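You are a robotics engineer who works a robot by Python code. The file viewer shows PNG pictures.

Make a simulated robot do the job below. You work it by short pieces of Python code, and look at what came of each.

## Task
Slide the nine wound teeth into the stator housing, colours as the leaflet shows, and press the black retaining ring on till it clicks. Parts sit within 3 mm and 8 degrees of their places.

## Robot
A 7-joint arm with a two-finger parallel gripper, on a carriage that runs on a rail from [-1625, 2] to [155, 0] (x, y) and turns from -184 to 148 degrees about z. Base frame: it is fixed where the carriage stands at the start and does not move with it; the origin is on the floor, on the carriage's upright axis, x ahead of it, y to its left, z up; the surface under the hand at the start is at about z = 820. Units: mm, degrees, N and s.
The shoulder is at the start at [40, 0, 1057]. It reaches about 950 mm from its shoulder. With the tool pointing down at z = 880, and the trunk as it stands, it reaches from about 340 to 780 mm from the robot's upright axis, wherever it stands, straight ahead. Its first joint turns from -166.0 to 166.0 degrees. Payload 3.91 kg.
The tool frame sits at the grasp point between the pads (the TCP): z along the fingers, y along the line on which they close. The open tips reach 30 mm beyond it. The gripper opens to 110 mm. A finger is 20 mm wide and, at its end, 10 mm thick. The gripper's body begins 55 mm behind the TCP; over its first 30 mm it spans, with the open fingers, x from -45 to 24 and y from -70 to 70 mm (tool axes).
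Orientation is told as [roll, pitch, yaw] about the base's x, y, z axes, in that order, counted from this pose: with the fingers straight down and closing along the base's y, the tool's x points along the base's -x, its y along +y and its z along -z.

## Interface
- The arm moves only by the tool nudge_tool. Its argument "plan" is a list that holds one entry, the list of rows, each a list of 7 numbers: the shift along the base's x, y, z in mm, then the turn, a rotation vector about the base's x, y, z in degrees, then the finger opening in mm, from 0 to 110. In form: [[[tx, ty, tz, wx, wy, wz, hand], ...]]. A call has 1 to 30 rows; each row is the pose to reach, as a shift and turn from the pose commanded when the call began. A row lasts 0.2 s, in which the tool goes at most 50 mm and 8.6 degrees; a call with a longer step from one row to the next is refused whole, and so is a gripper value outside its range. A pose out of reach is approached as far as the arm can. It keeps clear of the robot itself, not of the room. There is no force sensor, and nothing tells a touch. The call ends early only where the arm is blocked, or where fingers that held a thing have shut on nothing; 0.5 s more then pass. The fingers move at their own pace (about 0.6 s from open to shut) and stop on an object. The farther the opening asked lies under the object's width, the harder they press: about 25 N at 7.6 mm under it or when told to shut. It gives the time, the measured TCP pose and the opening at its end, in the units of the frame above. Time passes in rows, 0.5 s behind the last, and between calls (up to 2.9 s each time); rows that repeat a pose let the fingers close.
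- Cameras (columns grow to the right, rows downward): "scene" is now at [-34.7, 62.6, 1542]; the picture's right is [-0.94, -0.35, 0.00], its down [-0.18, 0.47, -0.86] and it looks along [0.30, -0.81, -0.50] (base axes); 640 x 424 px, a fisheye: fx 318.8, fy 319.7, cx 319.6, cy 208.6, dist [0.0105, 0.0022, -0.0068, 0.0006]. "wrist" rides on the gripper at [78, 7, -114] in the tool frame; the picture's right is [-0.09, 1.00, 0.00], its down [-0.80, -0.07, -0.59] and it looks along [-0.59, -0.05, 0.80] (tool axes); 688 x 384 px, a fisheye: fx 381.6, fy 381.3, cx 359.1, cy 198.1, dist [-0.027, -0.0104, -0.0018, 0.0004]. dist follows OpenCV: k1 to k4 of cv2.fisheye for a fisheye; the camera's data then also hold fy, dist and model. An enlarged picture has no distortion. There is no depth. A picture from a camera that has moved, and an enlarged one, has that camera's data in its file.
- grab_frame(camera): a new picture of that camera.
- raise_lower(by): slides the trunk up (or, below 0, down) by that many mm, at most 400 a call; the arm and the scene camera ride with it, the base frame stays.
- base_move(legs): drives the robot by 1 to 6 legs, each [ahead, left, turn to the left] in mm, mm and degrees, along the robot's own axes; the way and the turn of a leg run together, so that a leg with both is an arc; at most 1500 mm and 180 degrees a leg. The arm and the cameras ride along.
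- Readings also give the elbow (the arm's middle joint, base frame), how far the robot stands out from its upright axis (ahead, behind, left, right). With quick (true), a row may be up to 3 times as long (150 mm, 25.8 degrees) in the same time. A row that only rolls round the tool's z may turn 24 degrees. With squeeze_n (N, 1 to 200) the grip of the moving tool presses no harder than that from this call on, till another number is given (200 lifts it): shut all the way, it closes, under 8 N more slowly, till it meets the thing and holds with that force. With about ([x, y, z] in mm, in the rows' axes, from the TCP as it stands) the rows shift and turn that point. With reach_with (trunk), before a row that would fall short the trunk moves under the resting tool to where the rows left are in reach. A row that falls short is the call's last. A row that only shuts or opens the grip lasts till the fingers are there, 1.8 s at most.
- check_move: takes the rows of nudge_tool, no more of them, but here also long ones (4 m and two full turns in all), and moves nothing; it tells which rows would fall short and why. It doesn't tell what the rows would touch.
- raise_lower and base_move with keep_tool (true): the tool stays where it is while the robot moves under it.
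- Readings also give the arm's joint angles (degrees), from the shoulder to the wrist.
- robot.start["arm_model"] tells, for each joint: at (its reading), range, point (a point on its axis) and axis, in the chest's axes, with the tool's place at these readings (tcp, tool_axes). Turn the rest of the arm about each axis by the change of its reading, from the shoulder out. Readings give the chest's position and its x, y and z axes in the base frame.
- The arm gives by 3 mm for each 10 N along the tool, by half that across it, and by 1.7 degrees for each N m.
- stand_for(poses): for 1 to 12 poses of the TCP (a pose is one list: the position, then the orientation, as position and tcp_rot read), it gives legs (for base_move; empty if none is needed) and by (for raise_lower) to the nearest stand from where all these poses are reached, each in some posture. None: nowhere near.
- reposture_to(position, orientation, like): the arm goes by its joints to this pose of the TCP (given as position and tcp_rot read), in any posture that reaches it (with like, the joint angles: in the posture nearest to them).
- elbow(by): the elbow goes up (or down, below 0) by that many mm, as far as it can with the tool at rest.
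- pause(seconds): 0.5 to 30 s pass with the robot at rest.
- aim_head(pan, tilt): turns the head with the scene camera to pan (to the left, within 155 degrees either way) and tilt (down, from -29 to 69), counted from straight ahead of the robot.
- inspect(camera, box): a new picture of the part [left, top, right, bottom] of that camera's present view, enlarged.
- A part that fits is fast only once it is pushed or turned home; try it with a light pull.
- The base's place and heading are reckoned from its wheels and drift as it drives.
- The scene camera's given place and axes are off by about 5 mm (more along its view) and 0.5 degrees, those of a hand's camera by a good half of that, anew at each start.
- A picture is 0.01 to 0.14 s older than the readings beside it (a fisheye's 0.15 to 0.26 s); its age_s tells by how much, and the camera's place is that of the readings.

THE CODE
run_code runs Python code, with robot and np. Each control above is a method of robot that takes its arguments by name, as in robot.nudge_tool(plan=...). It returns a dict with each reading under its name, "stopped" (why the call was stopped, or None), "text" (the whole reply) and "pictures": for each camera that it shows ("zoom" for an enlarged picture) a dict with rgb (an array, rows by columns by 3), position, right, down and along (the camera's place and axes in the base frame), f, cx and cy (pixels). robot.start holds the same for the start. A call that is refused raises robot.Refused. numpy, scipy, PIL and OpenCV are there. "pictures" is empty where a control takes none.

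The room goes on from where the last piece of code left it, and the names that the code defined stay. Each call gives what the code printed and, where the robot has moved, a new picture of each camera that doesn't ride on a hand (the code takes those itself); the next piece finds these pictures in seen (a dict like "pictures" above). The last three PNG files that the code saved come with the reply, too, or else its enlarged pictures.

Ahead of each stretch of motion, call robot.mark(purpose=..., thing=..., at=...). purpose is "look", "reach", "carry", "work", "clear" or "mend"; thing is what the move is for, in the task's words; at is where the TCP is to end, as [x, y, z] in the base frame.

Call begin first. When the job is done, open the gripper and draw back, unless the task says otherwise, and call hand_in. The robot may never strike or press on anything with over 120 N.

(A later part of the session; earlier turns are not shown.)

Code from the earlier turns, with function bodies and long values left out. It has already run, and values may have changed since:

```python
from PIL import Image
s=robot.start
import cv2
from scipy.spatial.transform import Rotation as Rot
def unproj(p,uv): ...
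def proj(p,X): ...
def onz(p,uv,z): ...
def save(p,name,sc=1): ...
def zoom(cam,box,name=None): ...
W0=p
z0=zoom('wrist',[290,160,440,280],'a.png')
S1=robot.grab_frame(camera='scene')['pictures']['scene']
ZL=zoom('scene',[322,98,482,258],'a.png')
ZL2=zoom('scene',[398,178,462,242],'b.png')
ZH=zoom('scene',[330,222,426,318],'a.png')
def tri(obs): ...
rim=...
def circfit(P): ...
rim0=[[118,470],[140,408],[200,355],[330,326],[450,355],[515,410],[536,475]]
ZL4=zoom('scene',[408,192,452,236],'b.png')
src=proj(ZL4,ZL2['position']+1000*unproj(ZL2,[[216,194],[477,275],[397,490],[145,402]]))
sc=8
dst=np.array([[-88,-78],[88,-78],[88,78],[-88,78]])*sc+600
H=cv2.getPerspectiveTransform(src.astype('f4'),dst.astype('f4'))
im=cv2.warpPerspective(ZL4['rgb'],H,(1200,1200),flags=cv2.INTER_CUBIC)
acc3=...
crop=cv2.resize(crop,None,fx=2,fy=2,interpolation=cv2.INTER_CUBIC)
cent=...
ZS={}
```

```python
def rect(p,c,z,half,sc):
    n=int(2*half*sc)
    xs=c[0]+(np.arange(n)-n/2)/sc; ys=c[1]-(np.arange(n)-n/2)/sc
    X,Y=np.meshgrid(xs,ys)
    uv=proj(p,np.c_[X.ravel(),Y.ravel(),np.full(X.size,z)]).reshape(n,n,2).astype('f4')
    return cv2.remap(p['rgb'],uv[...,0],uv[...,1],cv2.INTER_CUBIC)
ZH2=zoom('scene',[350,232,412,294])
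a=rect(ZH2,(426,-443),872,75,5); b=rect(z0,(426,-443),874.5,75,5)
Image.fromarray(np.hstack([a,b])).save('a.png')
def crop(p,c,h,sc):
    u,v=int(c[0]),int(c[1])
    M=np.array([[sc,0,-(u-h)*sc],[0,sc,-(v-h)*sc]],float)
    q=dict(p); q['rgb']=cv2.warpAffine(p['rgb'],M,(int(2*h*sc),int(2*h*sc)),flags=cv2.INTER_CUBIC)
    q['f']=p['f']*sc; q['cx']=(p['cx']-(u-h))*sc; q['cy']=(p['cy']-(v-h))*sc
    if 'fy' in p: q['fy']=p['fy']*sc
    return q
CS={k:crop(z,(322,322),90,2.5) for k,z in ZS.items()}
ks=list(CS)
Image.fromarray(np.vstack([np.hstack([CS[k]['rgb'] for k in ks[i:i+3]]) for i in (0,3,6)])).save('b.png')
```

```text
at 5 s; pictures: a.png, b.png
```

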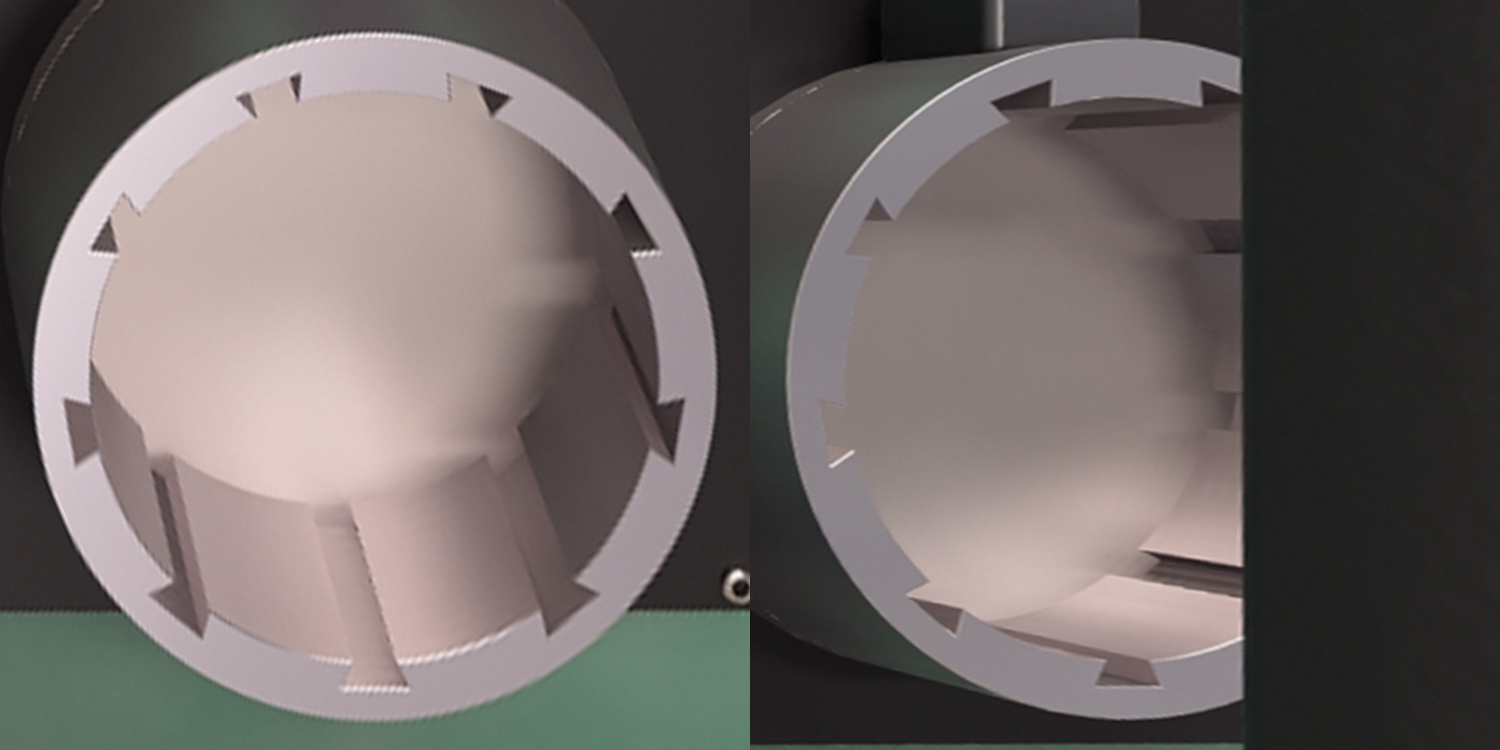

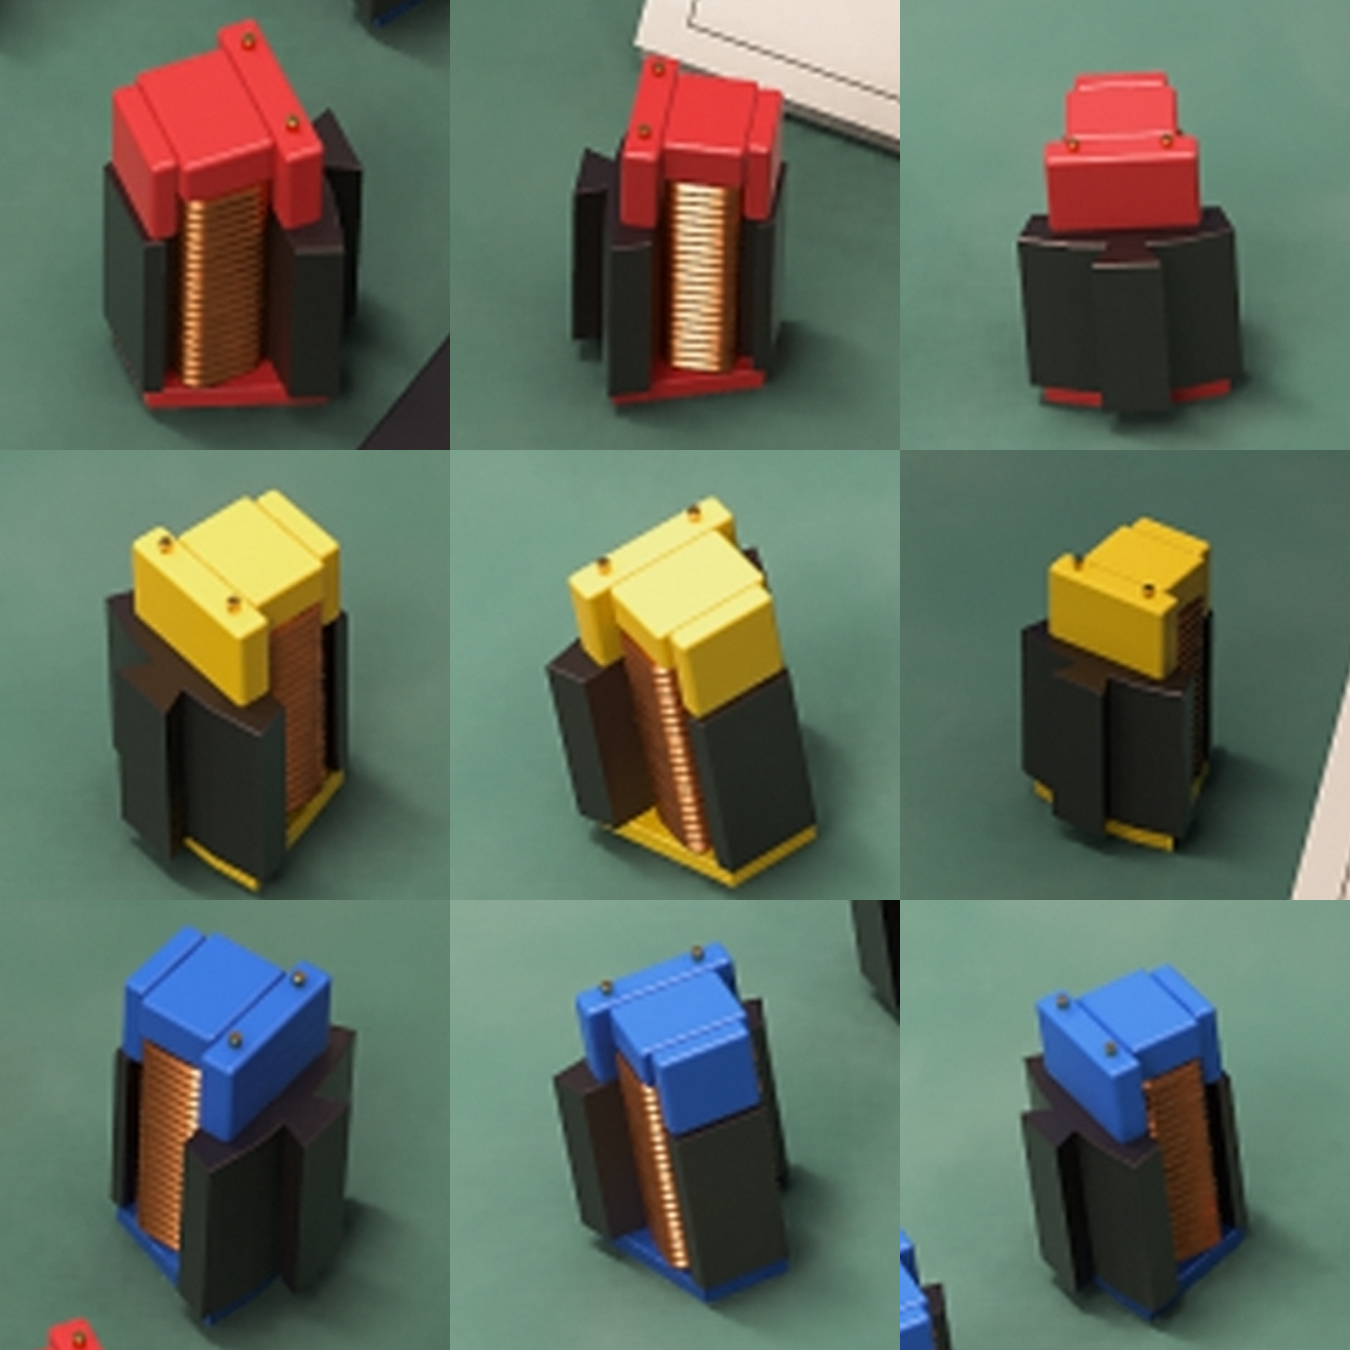

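```python
from scipy.optimize import least_squares
KP={
'R1':[('pin',1,249,41),('pin',-1,293,123),('dt',1,329,108),('dt',-1,361,170),('yi',-1,297,253),('yo',-1,342,251),('st',-1,143,243),('st',1,105,166),('sb',-1,143,392),('bb',-1,146,408)],
'R2':[('pin',-1,659,69),('pin',1,645,131),('dt',-1,586,148),('dt',1,576,192),('db',1,573,339),('yo',1,610,247),('yi',1,652,241),('yob',1,611,397)],
'R3':[('pin',-1,1073,145),('pin',1,1167,141),('dt',-1,1093,265),('dt',1,1160,262),('db',-1,1103,411),('db',1,1170,408),('yo',-1,1018,239),('yo',1,1233,230),('yi',-1,1030,215),('yi',1,1220,207),('yob',1,1243,376)],
'Y1':[('pin',-1,165,543),('pin',1,234,603),('dt',-1,116,670),('dt',1,165,713),('db',1,170,860),('yo',1,262,738),('yo',-1,106,598),('yi',1,284,710),('bb',1,344,783)],
'Y2':[('pin',1,603,565),('pin',-1,694,512),('yo',1,546,662),('yi',1,579,682),('st',1,700,722),('st',-1,787,670),('sb',1,731,875),('sb',-1,816,824),('bb',1,733,887),('bb',-1,817,836)],
'Y3':[('pin',-1,1078,560),('pin',1,1148,589),('dt',-1,1052,674),('dt',1,1102,696),('db',1,1103,841),('yo',1,1183,698),('yo',-1,1021,628)],
'B1':[('pin',-1,235,1040),('pin',1,299,979),('dt',-1,303,1146),('dt',1,348,1102),('db',-1,297,1293),('yo',-1,208,1172),('yi',-1,184,1145),('yo',1,356,1031),('yob',-1,202,1317)],
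'B2':[('pin',1,606,988),('pin',-1,697,953),('yo',1,554,1076),('yi',1,578,1095),('st',1,676,1137),('st',-1,762,1103),('sb',1,706,1290),('sb',-1,789,1257),('bb',1,708,1302),('bb',-1,790,1270)],
'B3':[('pin',-1,1063,1001),('pin',1,1111,1049),('dt',-1,1021,1112),('dt',1,1055,1148),('db',1,1077,1295),('yo',1,1135,1164),('yi',1,1160,1146),('yo',-1,1024,1058)]}
names=['hb','hy','hp','rd','wd','ryo','wyo','ryi','wyi','rs','ws','wp']
P0=[3,43,60,61,5.6,52,18,46,16,27.5,8,8]
def lp(n,sg,P):
    hb,hy,hp,rd,wd,ryo,wyo,ryi,wyi,rs,ws,wp=P
    r,w,h={'pin':(49,wp,hp),'dt':(rd,wd,hy),'db':(rd,wd,hb),'yo':(ryo,wyo,hy),'yob':(ryo,wyo,hb),'yi':(ryi,wyi,hy),'st':(rs,ws,hy),'sb':(rs,ws,hb),'bb':(rs,ws,0)}[n]
    return np.array([r-40,sg*w,h])
def Rz(a): return Rot.from_euler('z',a,degrees=True).as_matrix()
x0=list(P0)
for i,k in enumerate(ks):
    off=np.array([i%3*450,i//3*450])
    pp={sg:onz(CS[k],np.array([u,v])-off,880)[0] for n,sg,u,v in KP[k] if n=='pin'}
    d=pp[1]-pp[-1]; yaw=np.degrees(np.arctan2(d[1],d[0]))-90
    c=(pp[1]+pp[-1])/2-Rz(yaw)@[9,0,0]
    x0+=[c[0],c[1],yaw]
def res(x):
    out=[]
    for i,k in enumerate(ks):
        off=np.array([i%3*450,i//3*450]); cx,cy,yaw=x[12+3*i:15+3*i]
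        for n,sg,u,v in KP[k]:
            out+=list(proj(CS[k],np.array([cx,cy,820])+Rz(yaw)@lp(n,sg,x[:12]))[0]-(np.array([u,v])-off))
    return np.array(out)
sol=least_squares(res,x0,loss='soft_l1')
print(dict(zip(names,np.round(sol.x[:12],2))),np.std(sol.fun),np.abs(sol.fun).max())
TE={k:sol.x[12+3*i:15+3*i].copy() for i,k in enumerate(ks)}
for k,v in TE.items(): print(k,v,'dist from axis',np.hypot(v[0]-152,v[1]).round(0),'az',np.degrees(np.arctan2(v[1],v[0]-152)).round(1))
print(onz(ZL,[[19,413],[469,570]],822))
```

```text
{'hb': np.float64(3.56), 'hy': np.float64(37.61), 'hp': np.float64(55.02), 'rd': np.float64(60.85), 'wd': np.float64(5.83), 'ryo': np.float64(52.8), 'wyo': np.float64(18.66), 'ryi': np.float64(46.57), 'wyi': np.float64(16.74), 'rs': np.float64(27.24), 'ws': np.float64(7.68), 'wp': np.float64(8.11)} 1.324370133747692 3.9120664887637417
R1 [ 552.5 -378.6 -124.7] dist from axis 551.0 az -43.4
R2 [ 658.2 -556.6   25.5] dist from axis 752.0 az -47.7
R3 [ 783.6 -534.9 -231.4] dist from axis 828.0 az -40.3
Y1 [ 631.4 -424.1   74.7] dist from axis 640.0 az -41.5
Y2 [ 756.3 -324.8  -13.6] dist from axis 686.0 az -28.3
Y3 [ 781.2 -688.1   89.5] dist from axis 932.0 az -47.6
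B1 [ 575.4 -461.5 -184.3] dist from axis 626.0 az -47.5
B2 [ 834.2 -412.5  -22.6] dist from axis 797.0 az -31.2
B3 [ 845.3 -494.1   72.3] dist from axis 851.0 az -35.5
[[ 707.5 -612.6  822. ]
 [ 285.3 -657.5  822. ]]
at 5 s; pictures: none, as the robot has not moved
```

```python
R0=np.diag([-1.,1,-1])
def Rtool(rpy): return Rot.from_euler('xyz',rpy,degrees=True).as_matrix()@R0
def rpy_of(R): return Rot.from_matrix(R@R0).as_euler('xyz',degrees=True)
def state():
    r=robot.grab_frame(camera='wrist'); return r
r=state(); print(r.keys())
W=r['pictures']['wrist']
np.set_printoptions(precision=4,suppress=True)
print(r['text'],{a:b for a,b in W.items() if a!='rgb'})
FL=zoom('wrist',[120,130,280,290],'a.png'); FR=zoom('wrist',[470,110,630,270],'b.png')
```

```text
dict_keys(['stopped', 'text', 'taken', 'pictures'])
taken {'position': array([-118.6, -313.7, 1271.7]), 'right': array([0.7715, 0.6363, 0.0018]), 'down': array([ 0.5109, -0.6211,  0.5943]), 'along': array([ 0.3792, -0.4575, -0.8043]), 'f': 381.6, 'cx': 359.1, 'cy': 198.1, 'fy': 381.3, 'dist': array([-0.027 , -0.0104, -0.0018,  0.0004]), 'model': 'fisheye', 'age_s': 0.202}
at 5 s; pictures: a.png, b.png
```

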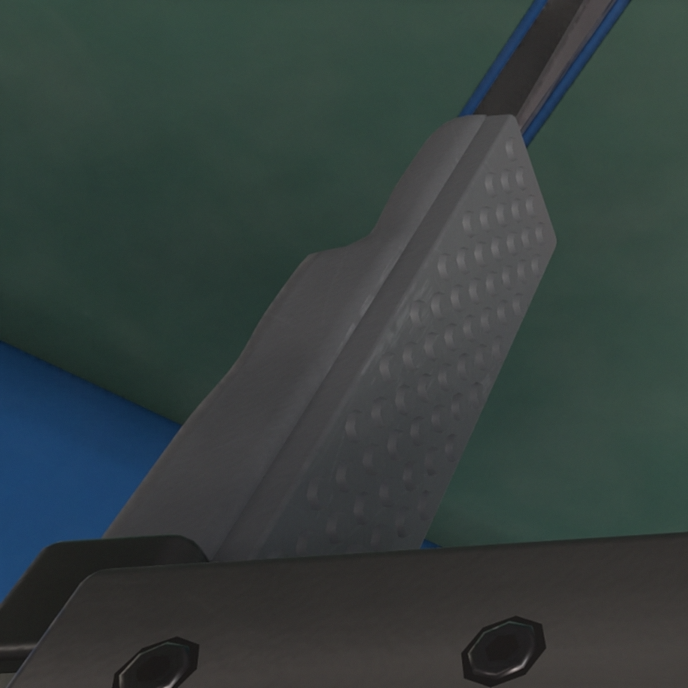

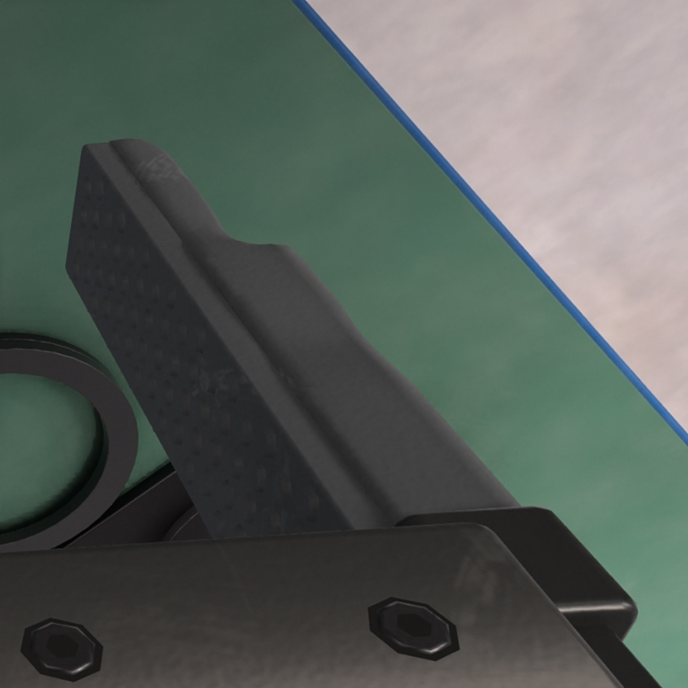

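```python
def camR(p): 
    R=np.stack([p['right'],p['down'],p['along']],1); U,_,V=np.linalg.svd(R); return U@V
pos=np.array([-68.3,-373.5,1156.9]); Rt=Rtool([0,0.1,-45.3])
print(Rt.T@(W['position']-pos)); print(Rt.T@camR(W))
pos0=np.array(s['position']); Rt0=Rtool(s['tcp_rot'])
print(Rt0.T@(W0['position']-pos0)); print(Rt0.T@camR(W0))
CT0=(Rt.T@(W['position']-pos)+Rt0.T@(W0['position']-pos0))/2
CR0=Rot.from_matrix([Rt.T@camR(W),Rt0.T@camR(W0)]).mean().as_matrix()
def withpose(p,t,R):
    q=dict(p);q['position']=np.array(t,float);q['right'],q['down'],q['along']=R[:,0],R[:,1],R[:,2];return q
for F,y,pts in ((FL,-55.05,[[515,115],[557,241],[258,558],[422,548]]),(FR,55.05,[[83,145],[65,268],[353,530],[217,539]])):
    q=withpose(F,CT0,CR0); d=unproj(q,pts); print(CT0+d*((y-CT0[1])/d[:,1])[:,None])
for F,pts in ((FL,[[515,115],[484,115],[440,128],[372,236],[305,257]]),(FR,[[83,145],[108,142],[165,150],[224,236],[288,246]])):
    q=withpose(F,CT0,CR0); d=unproj(q,pts); print(CT0+d*((10-CT0[0])/d[:,0])[:,None])
print(robot.check_move(plan=[[[448,-29,-157,0,0,7,50],[620,-5,-228,0,0,10.6,50]]])['text'])
```

```text
[  78.0868    6.3098 -114.6639]
[[-0.0904 -0.7998 -0.5934]
 [ 0.9959 -0.0737 -0.0523]
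 [-0.0019 -0.5957  0.8032]]
[  78.6973    7.0971 -112.9506]
[[-0.0884 -0.7992 -0.5945]
 [ 0.9961 -0.0698 -0.0543]
 [ 0.0019 -0.597   0.8022]]
[[  7.2068 -55.05    27.0005]
 [-12.0016 -55.05    26.9502]
 [  7.2461 -55.05   -46.0484]
 [-12.4361 -55.05   -27.3422]]
[[ 10.8948  55.05    20.4099]
 [ -7.5765  55.05    20.5374]
 [ 11.2793  55.05   -49.8418]
 [ -7.1395  55.05   -32.3505]]
[[ 10.     -52.6269  21.4755]
 [ 10.     -56.6743  22.1421]
 [ 10.     -61.3358  19.6659]
 [ 10.     -60.8745  -3.6264]
 [ 10.     -66.8407  -6.7277]]
[[10.     55.6909 22.1892]
 [10.     58.9646 22.4636]
 [10.     64.9852 18.9507]
 [10.     63.8136 -2.8159]
 [10.     69.4445 -5.8974]]
every row is in reach
at 5 s; pictures: scene
```

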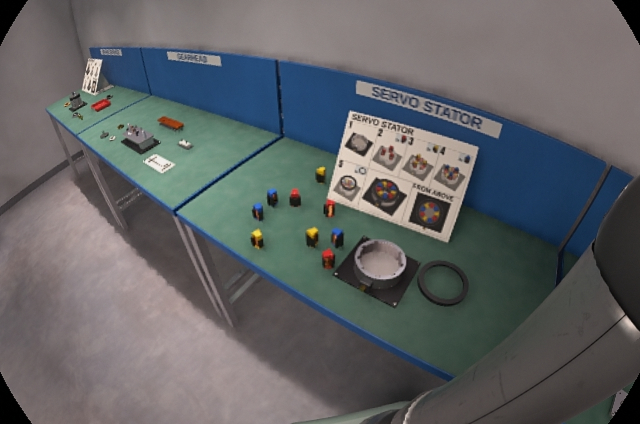

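```python
from scipy.spatial.transform import Slerp
from scipy.ndimage import gaussian_filter1d
np.set_printoptions(precision=2,suppress=True)
class St: pass
C=St(); C.p=np.array([-68.3,-373.5,1157.0]); C.R=Rtool([0,0,-45.3]); C.g=110.; C.r=None
LOG=[]
def rows_for(wps,vmax=46,wmax=8.0,blend=12,ease=2):
    """wps: list of (pos,R,grip); corners are rounded, ends eased"""
    P=[C.p]+[np.array(w[0],float) for w in wps]; Rs=Rot.from_matrix([C.R]+[w[1] for w in wps]); G=[C.g]+[w[2] for w in wps]
    T=[0]
    for i in range(len(wps)):
        v=wps[i][3] if len(wps[i])>3 else vmax
        T.append(T[-1]+max(np.linalg.norm(P[i+1]-P[i])/v,np.degrees((Rs[i+1]*Rs[i].inv()).magnitude())/wmax,1e-3))
    T=np.array(T);P=np.array(P);tot=T[-1]
    n=int(np.ceil(tot))
    while True:
        w=np.array([min(1,(i+1)/(ease+1),(n-i)/(ease+1)) for i in range(n)])
        if w.sum()>=tot-1e-9 or (ease==0): break
        n+=1
    ts=np.cumsum(w)/w.sum()*tot; ts[-1]=tot
    sl=Slerp(T,Rs); rows=[]
    for t in ts:
        p=np.array([np.interp(t,T,P[:,j]) for j in range(3)])
        for i in range(1,len(T)-1):
            v0=(P[i]-P[i-1])/(T[i]-T[i-1]);v1=(P[i+1]-P[i])/(T[i+1]-T[i])
            h=min(blend/max(np.linalg.norm(v0),np.linalg.norm(v1),1e-6),(T[i]-T[i-1])/2,(T[i+1]-T[i])/2)
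            if h>0 and abs(t-T[i])<h: p=p+(v1-v0)*(h-abs(t-T[i]))**2/(4*h)
        rv=np.degrees((sl(min(t,tot))*Rs[0].inv()).as_rotvec())
        rows.append([float(x) for x in (*(p-C.p),*rv,np.interp(t,T,G))])
    return rows
def run(rows,show=True,**kw):
    r=robot.nudge_tool(plan=[rows],**kw)
    l=rows[-1]
    C.p=C.p+np.array(l[:3]); C.R=Rot.from_rotvec(np.radians(l[3:6])).as_matrix()@C.R; C.g=l[6]; C.r=r
    LOG.append((C.p.copy(),C.R.copy(),r['position'],r['tcp_rot'],r['joint angles'],r['chest position']))
    if show or r['stopped']: print('t',r['clock'],'rows',len(rows),'cmd',C.p,rpy_of(C.R),'meas',r['position'],r['tcp_rot'],'grip',r['grip_width'],'q',r['joint angles'],'stopped',r['stopped'])
    if r['stopped']: print(r['text']); raise RuntimeError('stopped')
    return r
def go(wps,vmax=46,wmax=8.0,blend=12,ease=2,extra=[],**kw):
    rows=rows_for(wps,vmax,wmax,blend,ease)
    for g in extra: rows.append(rows[-1][:6]+[float(g)])
    assert len(rows)<=30,len(rows)
    return run(rows,**kw)
def Ry(yaw): return Rtool([0,0,yaw])
robot.mark(purpose='reach',thing='red wound tooth',at=[552,-379,890])
r=go([((385,-402,1000),Ry(-38),56)])
print(r['text']); print(r['pictures'].keys())
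W1=robot.grab_frame(camera='wrist')['pictures']['wrist']; save(W1,'a.png',2)
```

```text
t 8.4 rows 13 cmd [ 385. -402. 1000.] [  0.   0. -38.] meas [384.5, -402.9, 1000.0] [0.0, -0.1, -38.4] grip 55.1 q [50.1, 18.0, 39.5, 117.1, -14.8, 49.6, -9.3] stopped None
clock: 8.4
position: [384.5, -402.9, 1000.0]
tcp_rot: [0.0, -0.1, -38.4]
grip_width: 55.1
joint angles: [50.1, 18.0, 39.5, 117.1, -14.8, 49.6, -9.3]
elbow: [190.6, -174.7, 1410.7]
joints allow a turn about the tool's z of: [200.0, -210.0]
trunk travel left (down, up): [-502.0, 88.0]
robot x, y, heading: [149.5, 3.7, -45.3]
stands out: [497.0, 1479.0, 243.0, 1496.0]
chest position: [151.8, -0.5, 1057.6]
chest axes: [[0.7017, -0.7125, -0.0001], [0.7125, 0.7017, 0.0], [0.0, -0.0001, 1.0]]
head pan, tilt: [-9.9, 42.0]
dict_keys([])
at 8 s; pictures: scene, a.png
```

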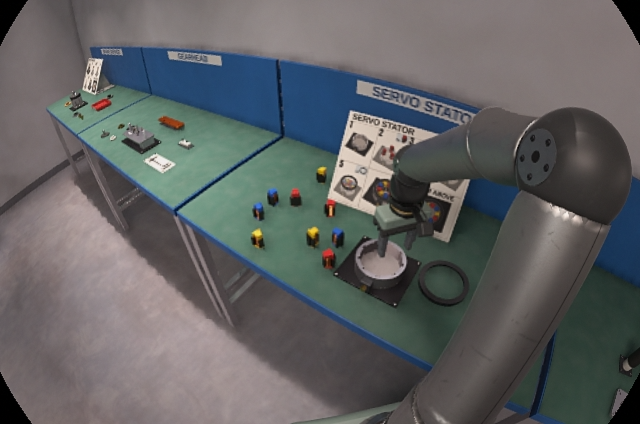

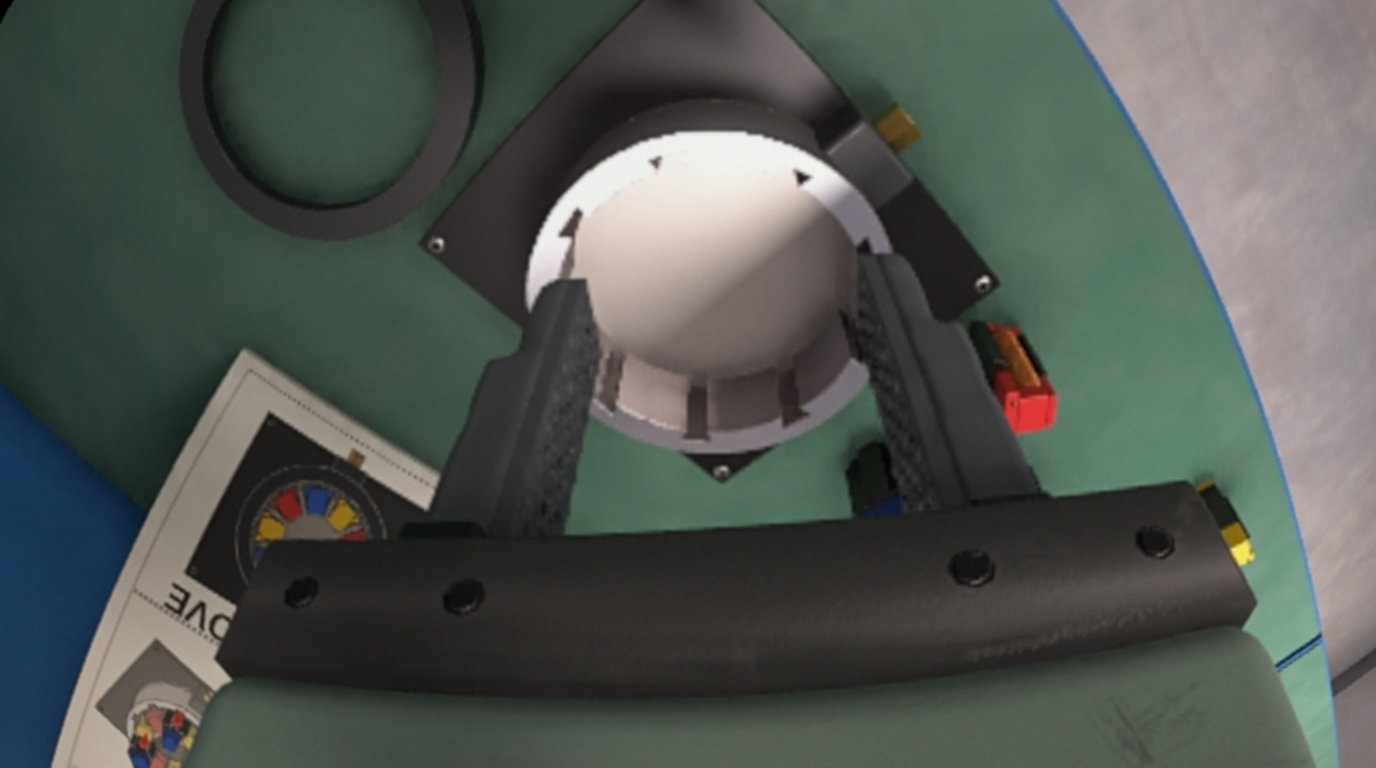

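```python
def mosaic(cam,f,u0,v0,u1,v1):
    """undistorted picture with focal f over pinhole coords [u0,u1]x[v0,v1] (in units of f)"""
    base=robot.grab_frame(camera=cam)['pictures'][cam]
    b=withpose(base,[0,0,0],np.eye(3)); N=688 if cam=='wrist' else 640
    Wd=int((u1-u0)*f);Hh=int((v1-v0)*f)
    acc=np.zeros((Hh,Wd,3),'f4');wt=np.zeros((Hh,Wd),'f4')
    ts=N/f; nx=max(1,int(np.ceil((u1-u0-ts*0.9)/(ts*0.7)))+1); ny=max(1,int(np.ceil((v1-v0-ts*0.9)/(ts*0.7)))+1)
    us=np.linspace(u0+ts*0.45,u1-ts*0.45,nx) if nx>1 else [(u0+u1)/2]; vs=np.linspace(v0+ts*0.45,v1-ts*0.45,ny) if ny>1 else [(v0+v1)/2]
    h,w=base['rgb'].shape[:2]
    for vc in vs:
        for uc in us:
            e=proj(b,[[uc-ts/2,vc,1],[uc,vc-ts/2,1],[uc+ts/2,vc,1],[uc,vc+ts/2,1]])
            box=[max(0,e[0,0]),max(0,e[1,1]),min(w,e[2,0]),min(h,e[3,1])]
            if box[2]-box[0]<10 or box[3]-box[1]<10: continue
            z=zoom(cam,box); k=f/z['f']
            M=np.array([[k,0,-u0*f-k*z['cx']],[0,k,-v0*f-k*z['cy']]])
            hh,ww=z['rgb'].shape[:2]
            win=np.outer(np.minimum(np.arange(hh),np.arange(hh)[::-1]).clip(0,100),np.minimum(np.arange(ww),np.arange(ww)[::-1]).clip(0,100)).astype('f4')
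            im=cv2.warpAffine(z['rgb'].astype('f4'),M,(Wd,Hh),flags=cv2.INTER_LINEAR); wn=cv2.warpAffine(win,M,(Wd,Hh))
            acc+=im*wn[...,None];wt+=wn
    q={k:base[k] for k in ('position','right','down','along')}
    q.update(rgb=np.clip(acc/np.maximum(wt,1e-6)[...,None],0,255).astype('u1'),f=f,cx=-u0*f,cy=-v0*f,base=base,cmd=(C.p.copy(),C.R.copy()),meas=C.r)
    return q
import time
t=time.time()
M1=mosaic('wrist',1500,-0.48,-0.45,0.44,0.18); print(time.time()-t); save(M1,'a.png')
M1r=mosaic('wrist',1000,-0.95,-0.65,-0.28,-0.15); save(M1r,'b.png')
SG1=zoom('scene',[355,185,440,270],'c.png')
```

```text
10.430808305740356
at 8 s; pictures: a.png, b.png, c.png
```

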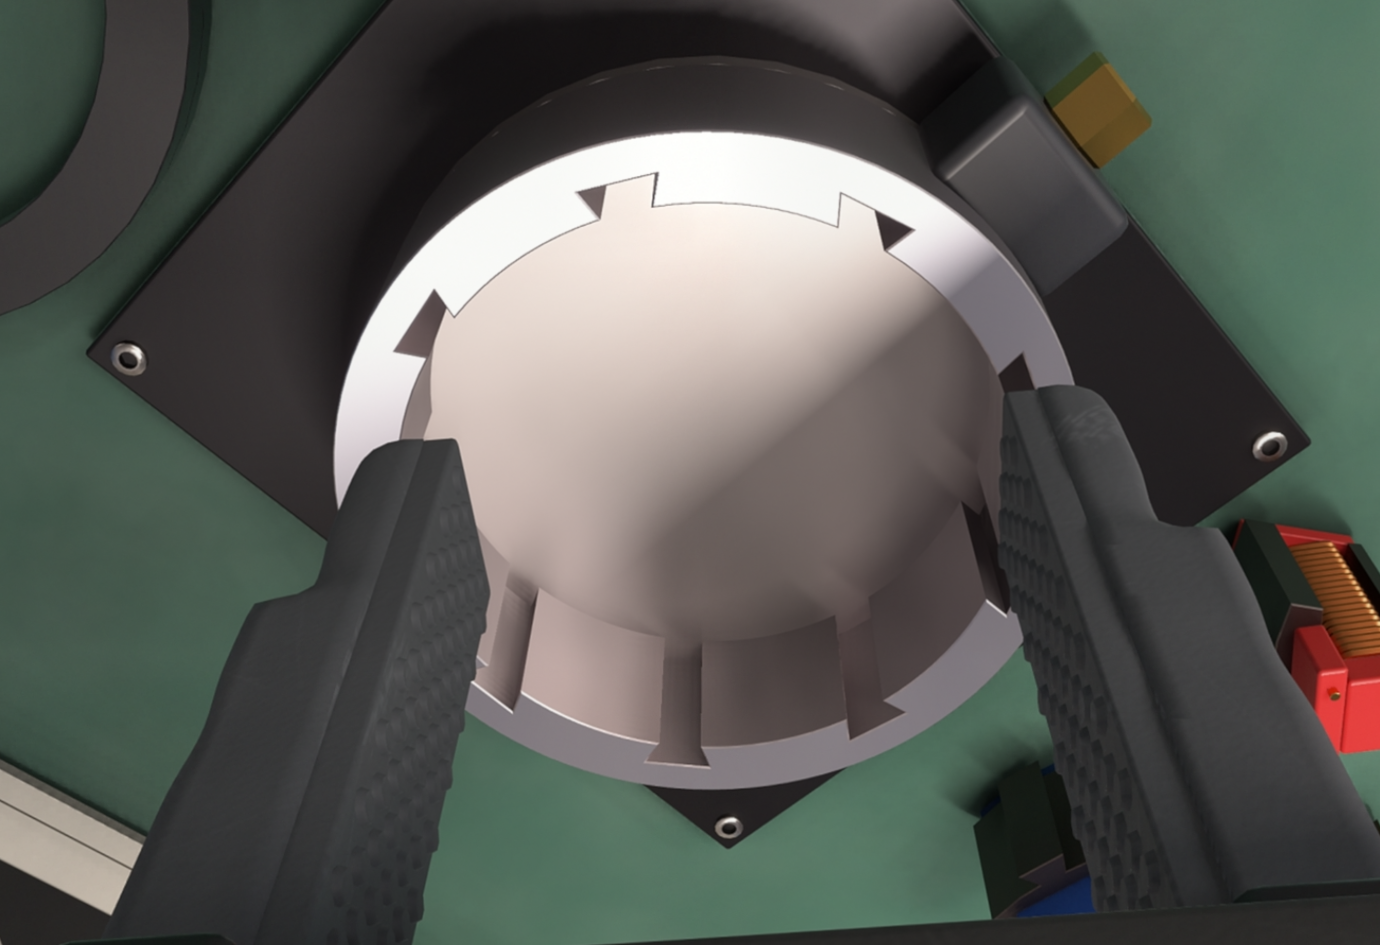

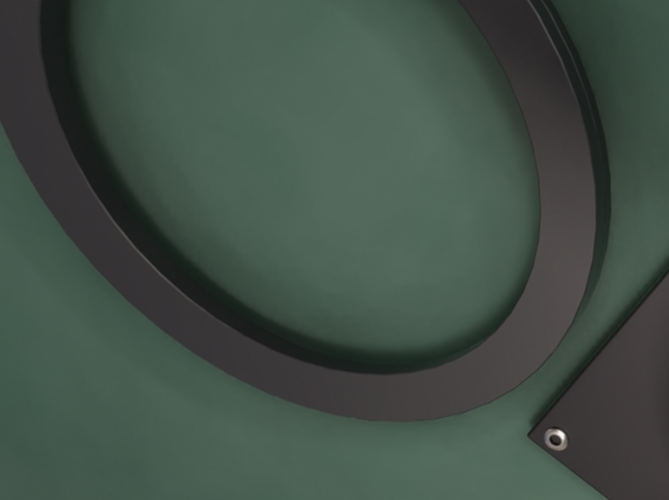

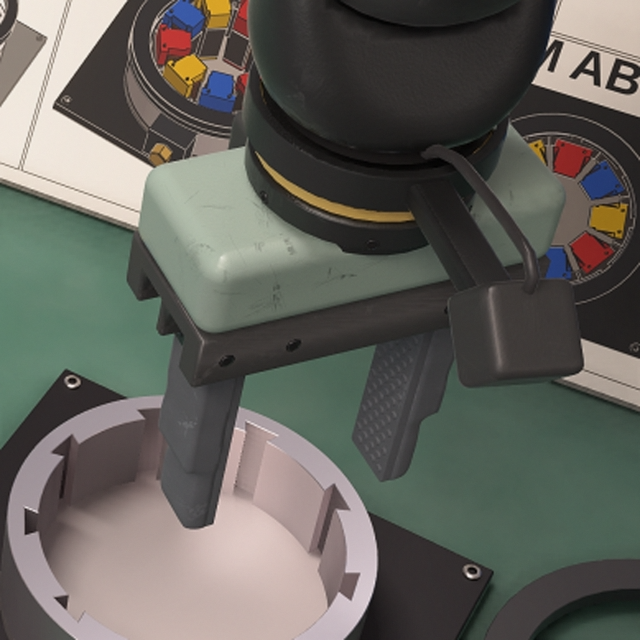

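```python
HK=[(310,'b',-1,646,763),(310,'b',1,711,768),(310,'n',-1,660,744),(310,'n',1,702,747),(350,'b',-1,850,740),(350,'b',1,906,712),(350,'n',1,884,699),
(110,'b',-1,915,229),(110,'b',1,841,193),(110,'n',-1,886,250),(110,'n',1,838,227),(150,'b',-1,657,172),(150,'b',1,577,192),(150,'n',-1,653,207),(150,'n',1,600,219),
(190,'b',-1,435,290),(190,'b',1,393,351),(190,'n',-1,455,317),(190,'n',1,426,358),(70,'b',1,1024,353),(70,'n',1,998,374),(270,'b',1,513,712),(270,'n',1,523,692),(30,'n',-1,987,600)]
def resH(x):
    R=Rot.from_euler('xyz',x[3:6],degrees=True).as_matrix();out=[]
    rb,wb,rn,wn,hs,sy=x[6:]
    for a,n,sg,u,v in HK:
        l=Rz(a)@([rb,sg*wb,0] if n=='b' else [rn,sg*wn,0]); out+=list(proj(M1,x[:3]+R@l)[0]-[u,v])
    for l,uv in (([-88,-sy,hs],(128,358)),([88,-sy,hs],(729,827)),([88,sy,hs],(1269,446))): out+=list(proj(M1,x[:3]+R@l)[0]-uv)
    return out
so=least_squares(resH,[426,-443,874,0,0,0,62.3,6.7,56.3,4.4,-42,78]); print(so.x,np.std(so.fun))
q=withpose(M1,CT0,CR0)
for y,pts in ((-27.55,[[456,438],[490,590]]),(27.55,[[1005,392],[1000,543]])):
    d=unproj(q,pts); print(CT0+d*((y-CT0[1])/d[:,1])[:,None])
print(C.R.T@(M1['position']-C.p), Rtool(C.r['tcp_rot']).T@(M1['position']-C.r['position']))
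def resF(x):
    out=[]
    for F,y,pts in ((FL,-55.05,[[515,115],[557,241]]),(FR,55.05,[[83,145],[65,268]]),(M1,-x[4]/2,[[456,438],[490,590]]),(M1,x[4]/2,[[1005,392],[1000,543]])):
        out+=list((proj(withpose(F,x[:3],Rz(x[5])@CR0),[[x[3],y,26],[-x[3],y,26]])-pts).ravel())
    return out
sf=least_squares(resF,[*CT0,9.5,55,0]);print(sf.x,sf.fun)
print(tri([(M1,[456,438]),(SG1,[382,481])]),tri([(M1,[490,590]),(SG1,[352,440])]))
```

```text
[ 427.37 -445.59  875.49   -0.04    0.16    0.23   61.43    6.68   56.27
    4.48  -42.44   77.75] 0.7351924439610075
[[  7.14 -27.55  27.62]
 [-12.35 -27.55  28.09]]
[[14.24 27.55 13.82]
 [-2.66 27.55 14.49]]
[  78.14    6.46 -113.2 ] [  78.16    6.93 -113.34]
[  78.71    5.82 -111.98    9.26   55.88    0.29] [-0.1   0.02  0.03 -2.19 -0.81 -1.19  0.58 -3.5   0.23  0.93 -0.31 -0.77
 -0.75 -0.11  1.13  5.32]
(array([ 360.51, -420.11,  969.92]), array([2.28, 2.28])) (array([ 375.1 , -430.08,  971.98]), array([2.39, 2.39]))
at 8 s; pictures: none, as the robot has not moved
```

```python
CT=np.array([78.71,5.82,-111.98]); CR=Rz(0.29)@CR0; ZTIP=26
def wcam(p,cmd=None):
    P,R=cmd or p['cmd']; return withpose(p,P+R@CT,R@CR)
def tcam(p): return withpose(p,CT,CR)
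M1=wcam(M1)
so=least_squares(resH,so.x); print(so.x)
r=go([((553,-379,920),Ry(-34.7),44)])
M2=wcam(mosaic('wrist',2200,-0.27,-0.42,0.23,0.05)); save(M2,'a.png')
```

```text
[ 426.14 -445.76  874.08   -0.03    0.25    0.21   61.43    6.69   56.27
    4.48  -42.44   77.75]
t 10.4 rows 7 cmd [ 553. -379.  920.] [  0.    0.  -34.7] meas [552.7, -374.6, 919.5] [-0.3, -0.2, -34.7] grip 43.0 q [23.7, 36.8, 34.7, 104.4, -27.9, 47.5, 14.2] stopped None
at 10 s; pictures: scene, a.png
```

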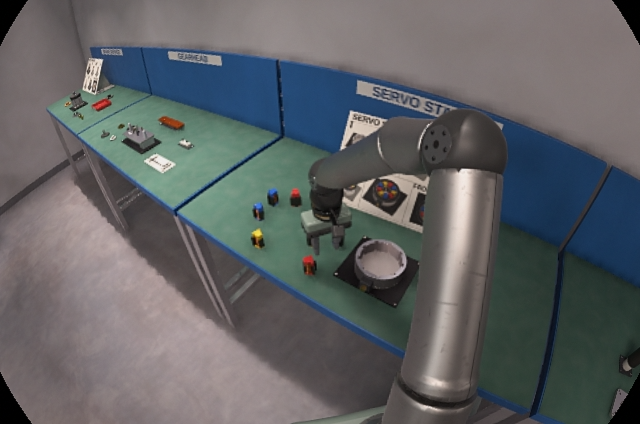

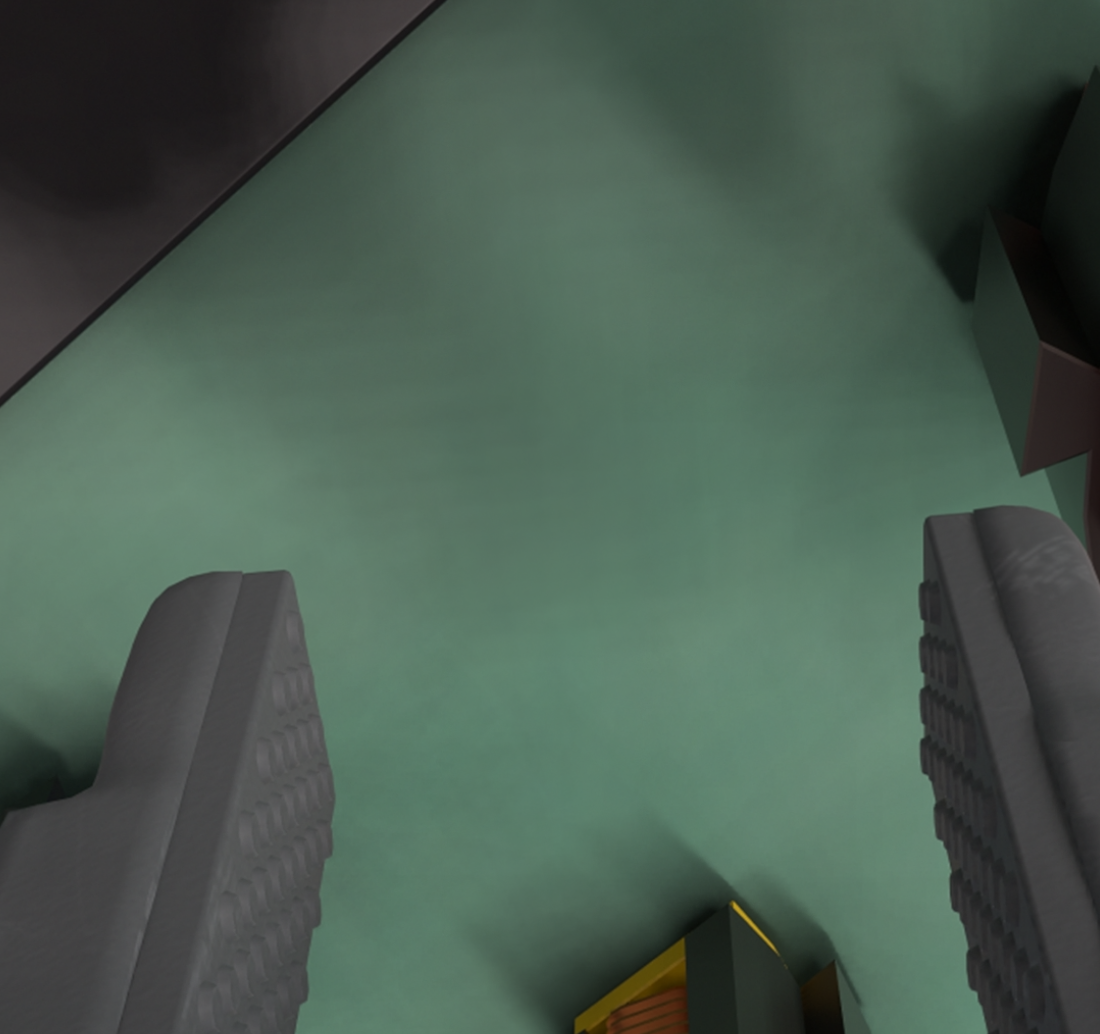

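```python
print(C.r['text'])
save(M2['base'],'a.png',2)
ZA=zoom('scene',[280,200,370,290],'b.png')
ZB=zoom('scene',[230,150,430,350],'c.png')
print(M2['base']['position'],C.R.T@(M2['base']['position']-C.p),ZA['position'],ZA['along'],S1['along'])
```

```text
clock: 10.4
position: [552.7, -374.6, 919.5]
tcp_rot: [-0.3, -0.2, -34.7]
grip_width: 43.0
joint angles: [23.7, 36.8, 34.7, 104.4, -27.9, 47.5, 14.2]
elbow: [288.9, -256.2, 1342.0]
joints allow a turn about the tool's z of: [230.0, -210.0]
trunk travel left (down, up): [-502.0, 88.0]
robot x, y, heading: [149.5, 3.7, -45.3]
stands out: [606.0, 1479.0, 244.0, 1496.0]
chest position: [151.8, -0.3, 1058.0]
chest axes: [[0.7017, -0.7125, 0.0], [0.7125, 0.7017, -0.0001], [0.0, 0.0001, 1.0]]
head pan, tilt: [-9.9, 42.0]
[ 491.5 -326.1 1033.7] [  80.68    8.48 -113.7 ] [ 260.3   82.4 1523.5] [ 0.42 -0.61 -0.67] [ 0.42 -0.61 -0.67]
at 10 s; pictures: a.png, b.png, c.png
```

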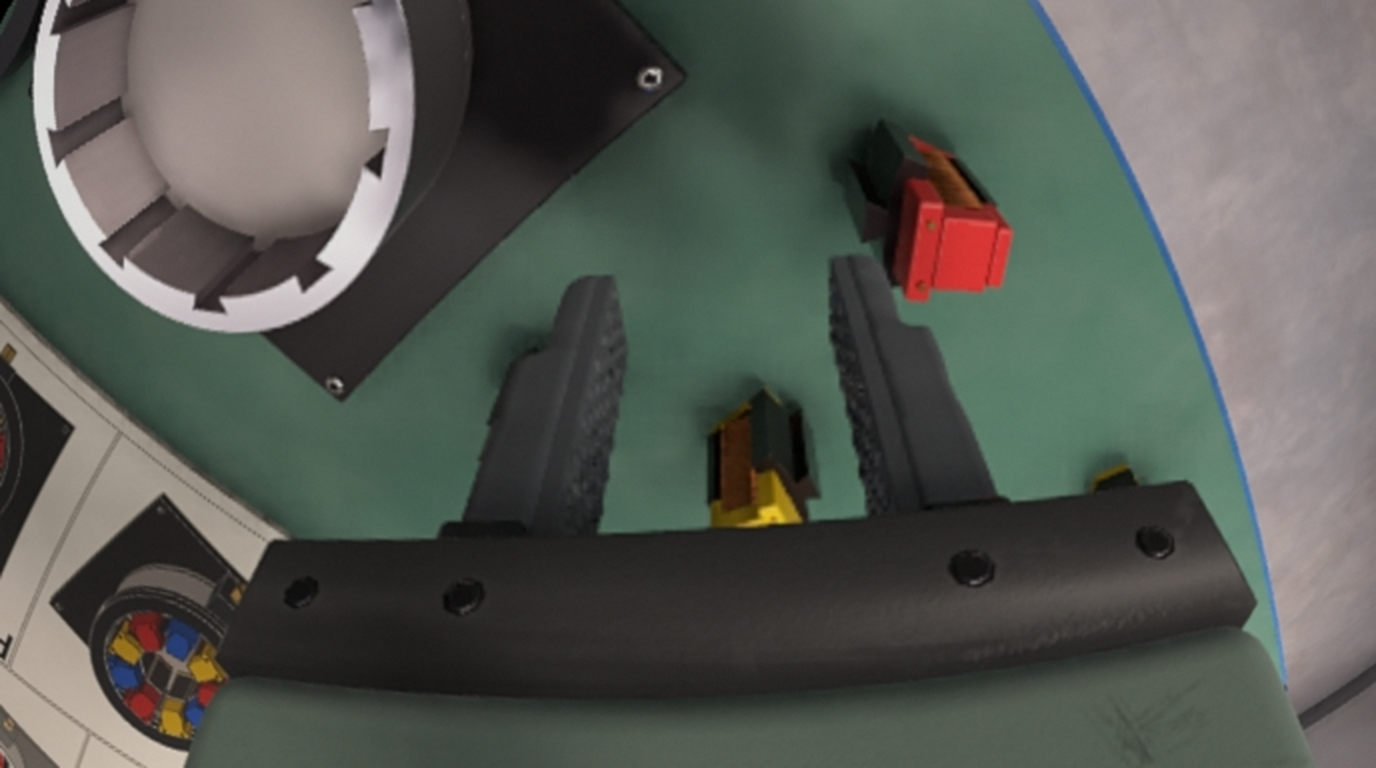

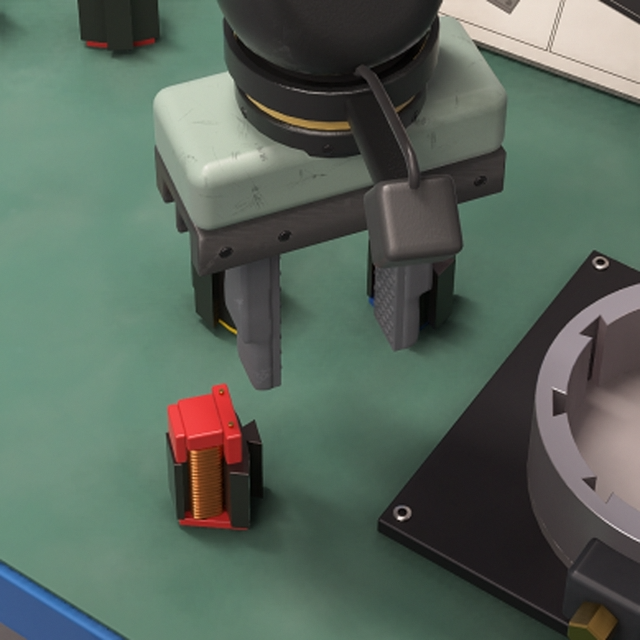

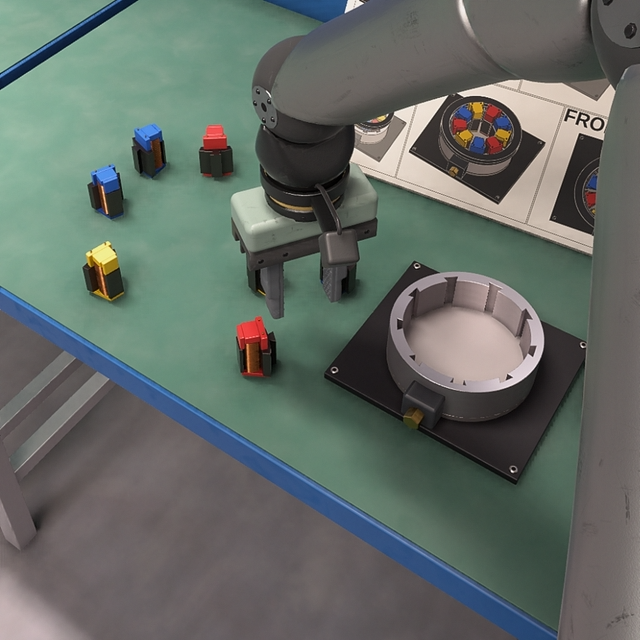

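```python
M3=wcam(mosaic('wrist',2200,0.12,-0.48,0.52,-0.08)); save(M3,'a.png')
print(M3['base']['position'])
M3h=wcam(mosaic('wrist',900,-1.45,-0.7,0.0,0.05)); save(M3h,'b.png')
```

```text
[ 491.5 -326.1 1033.7]
at 10 s; pictures: a.png, b.png
```

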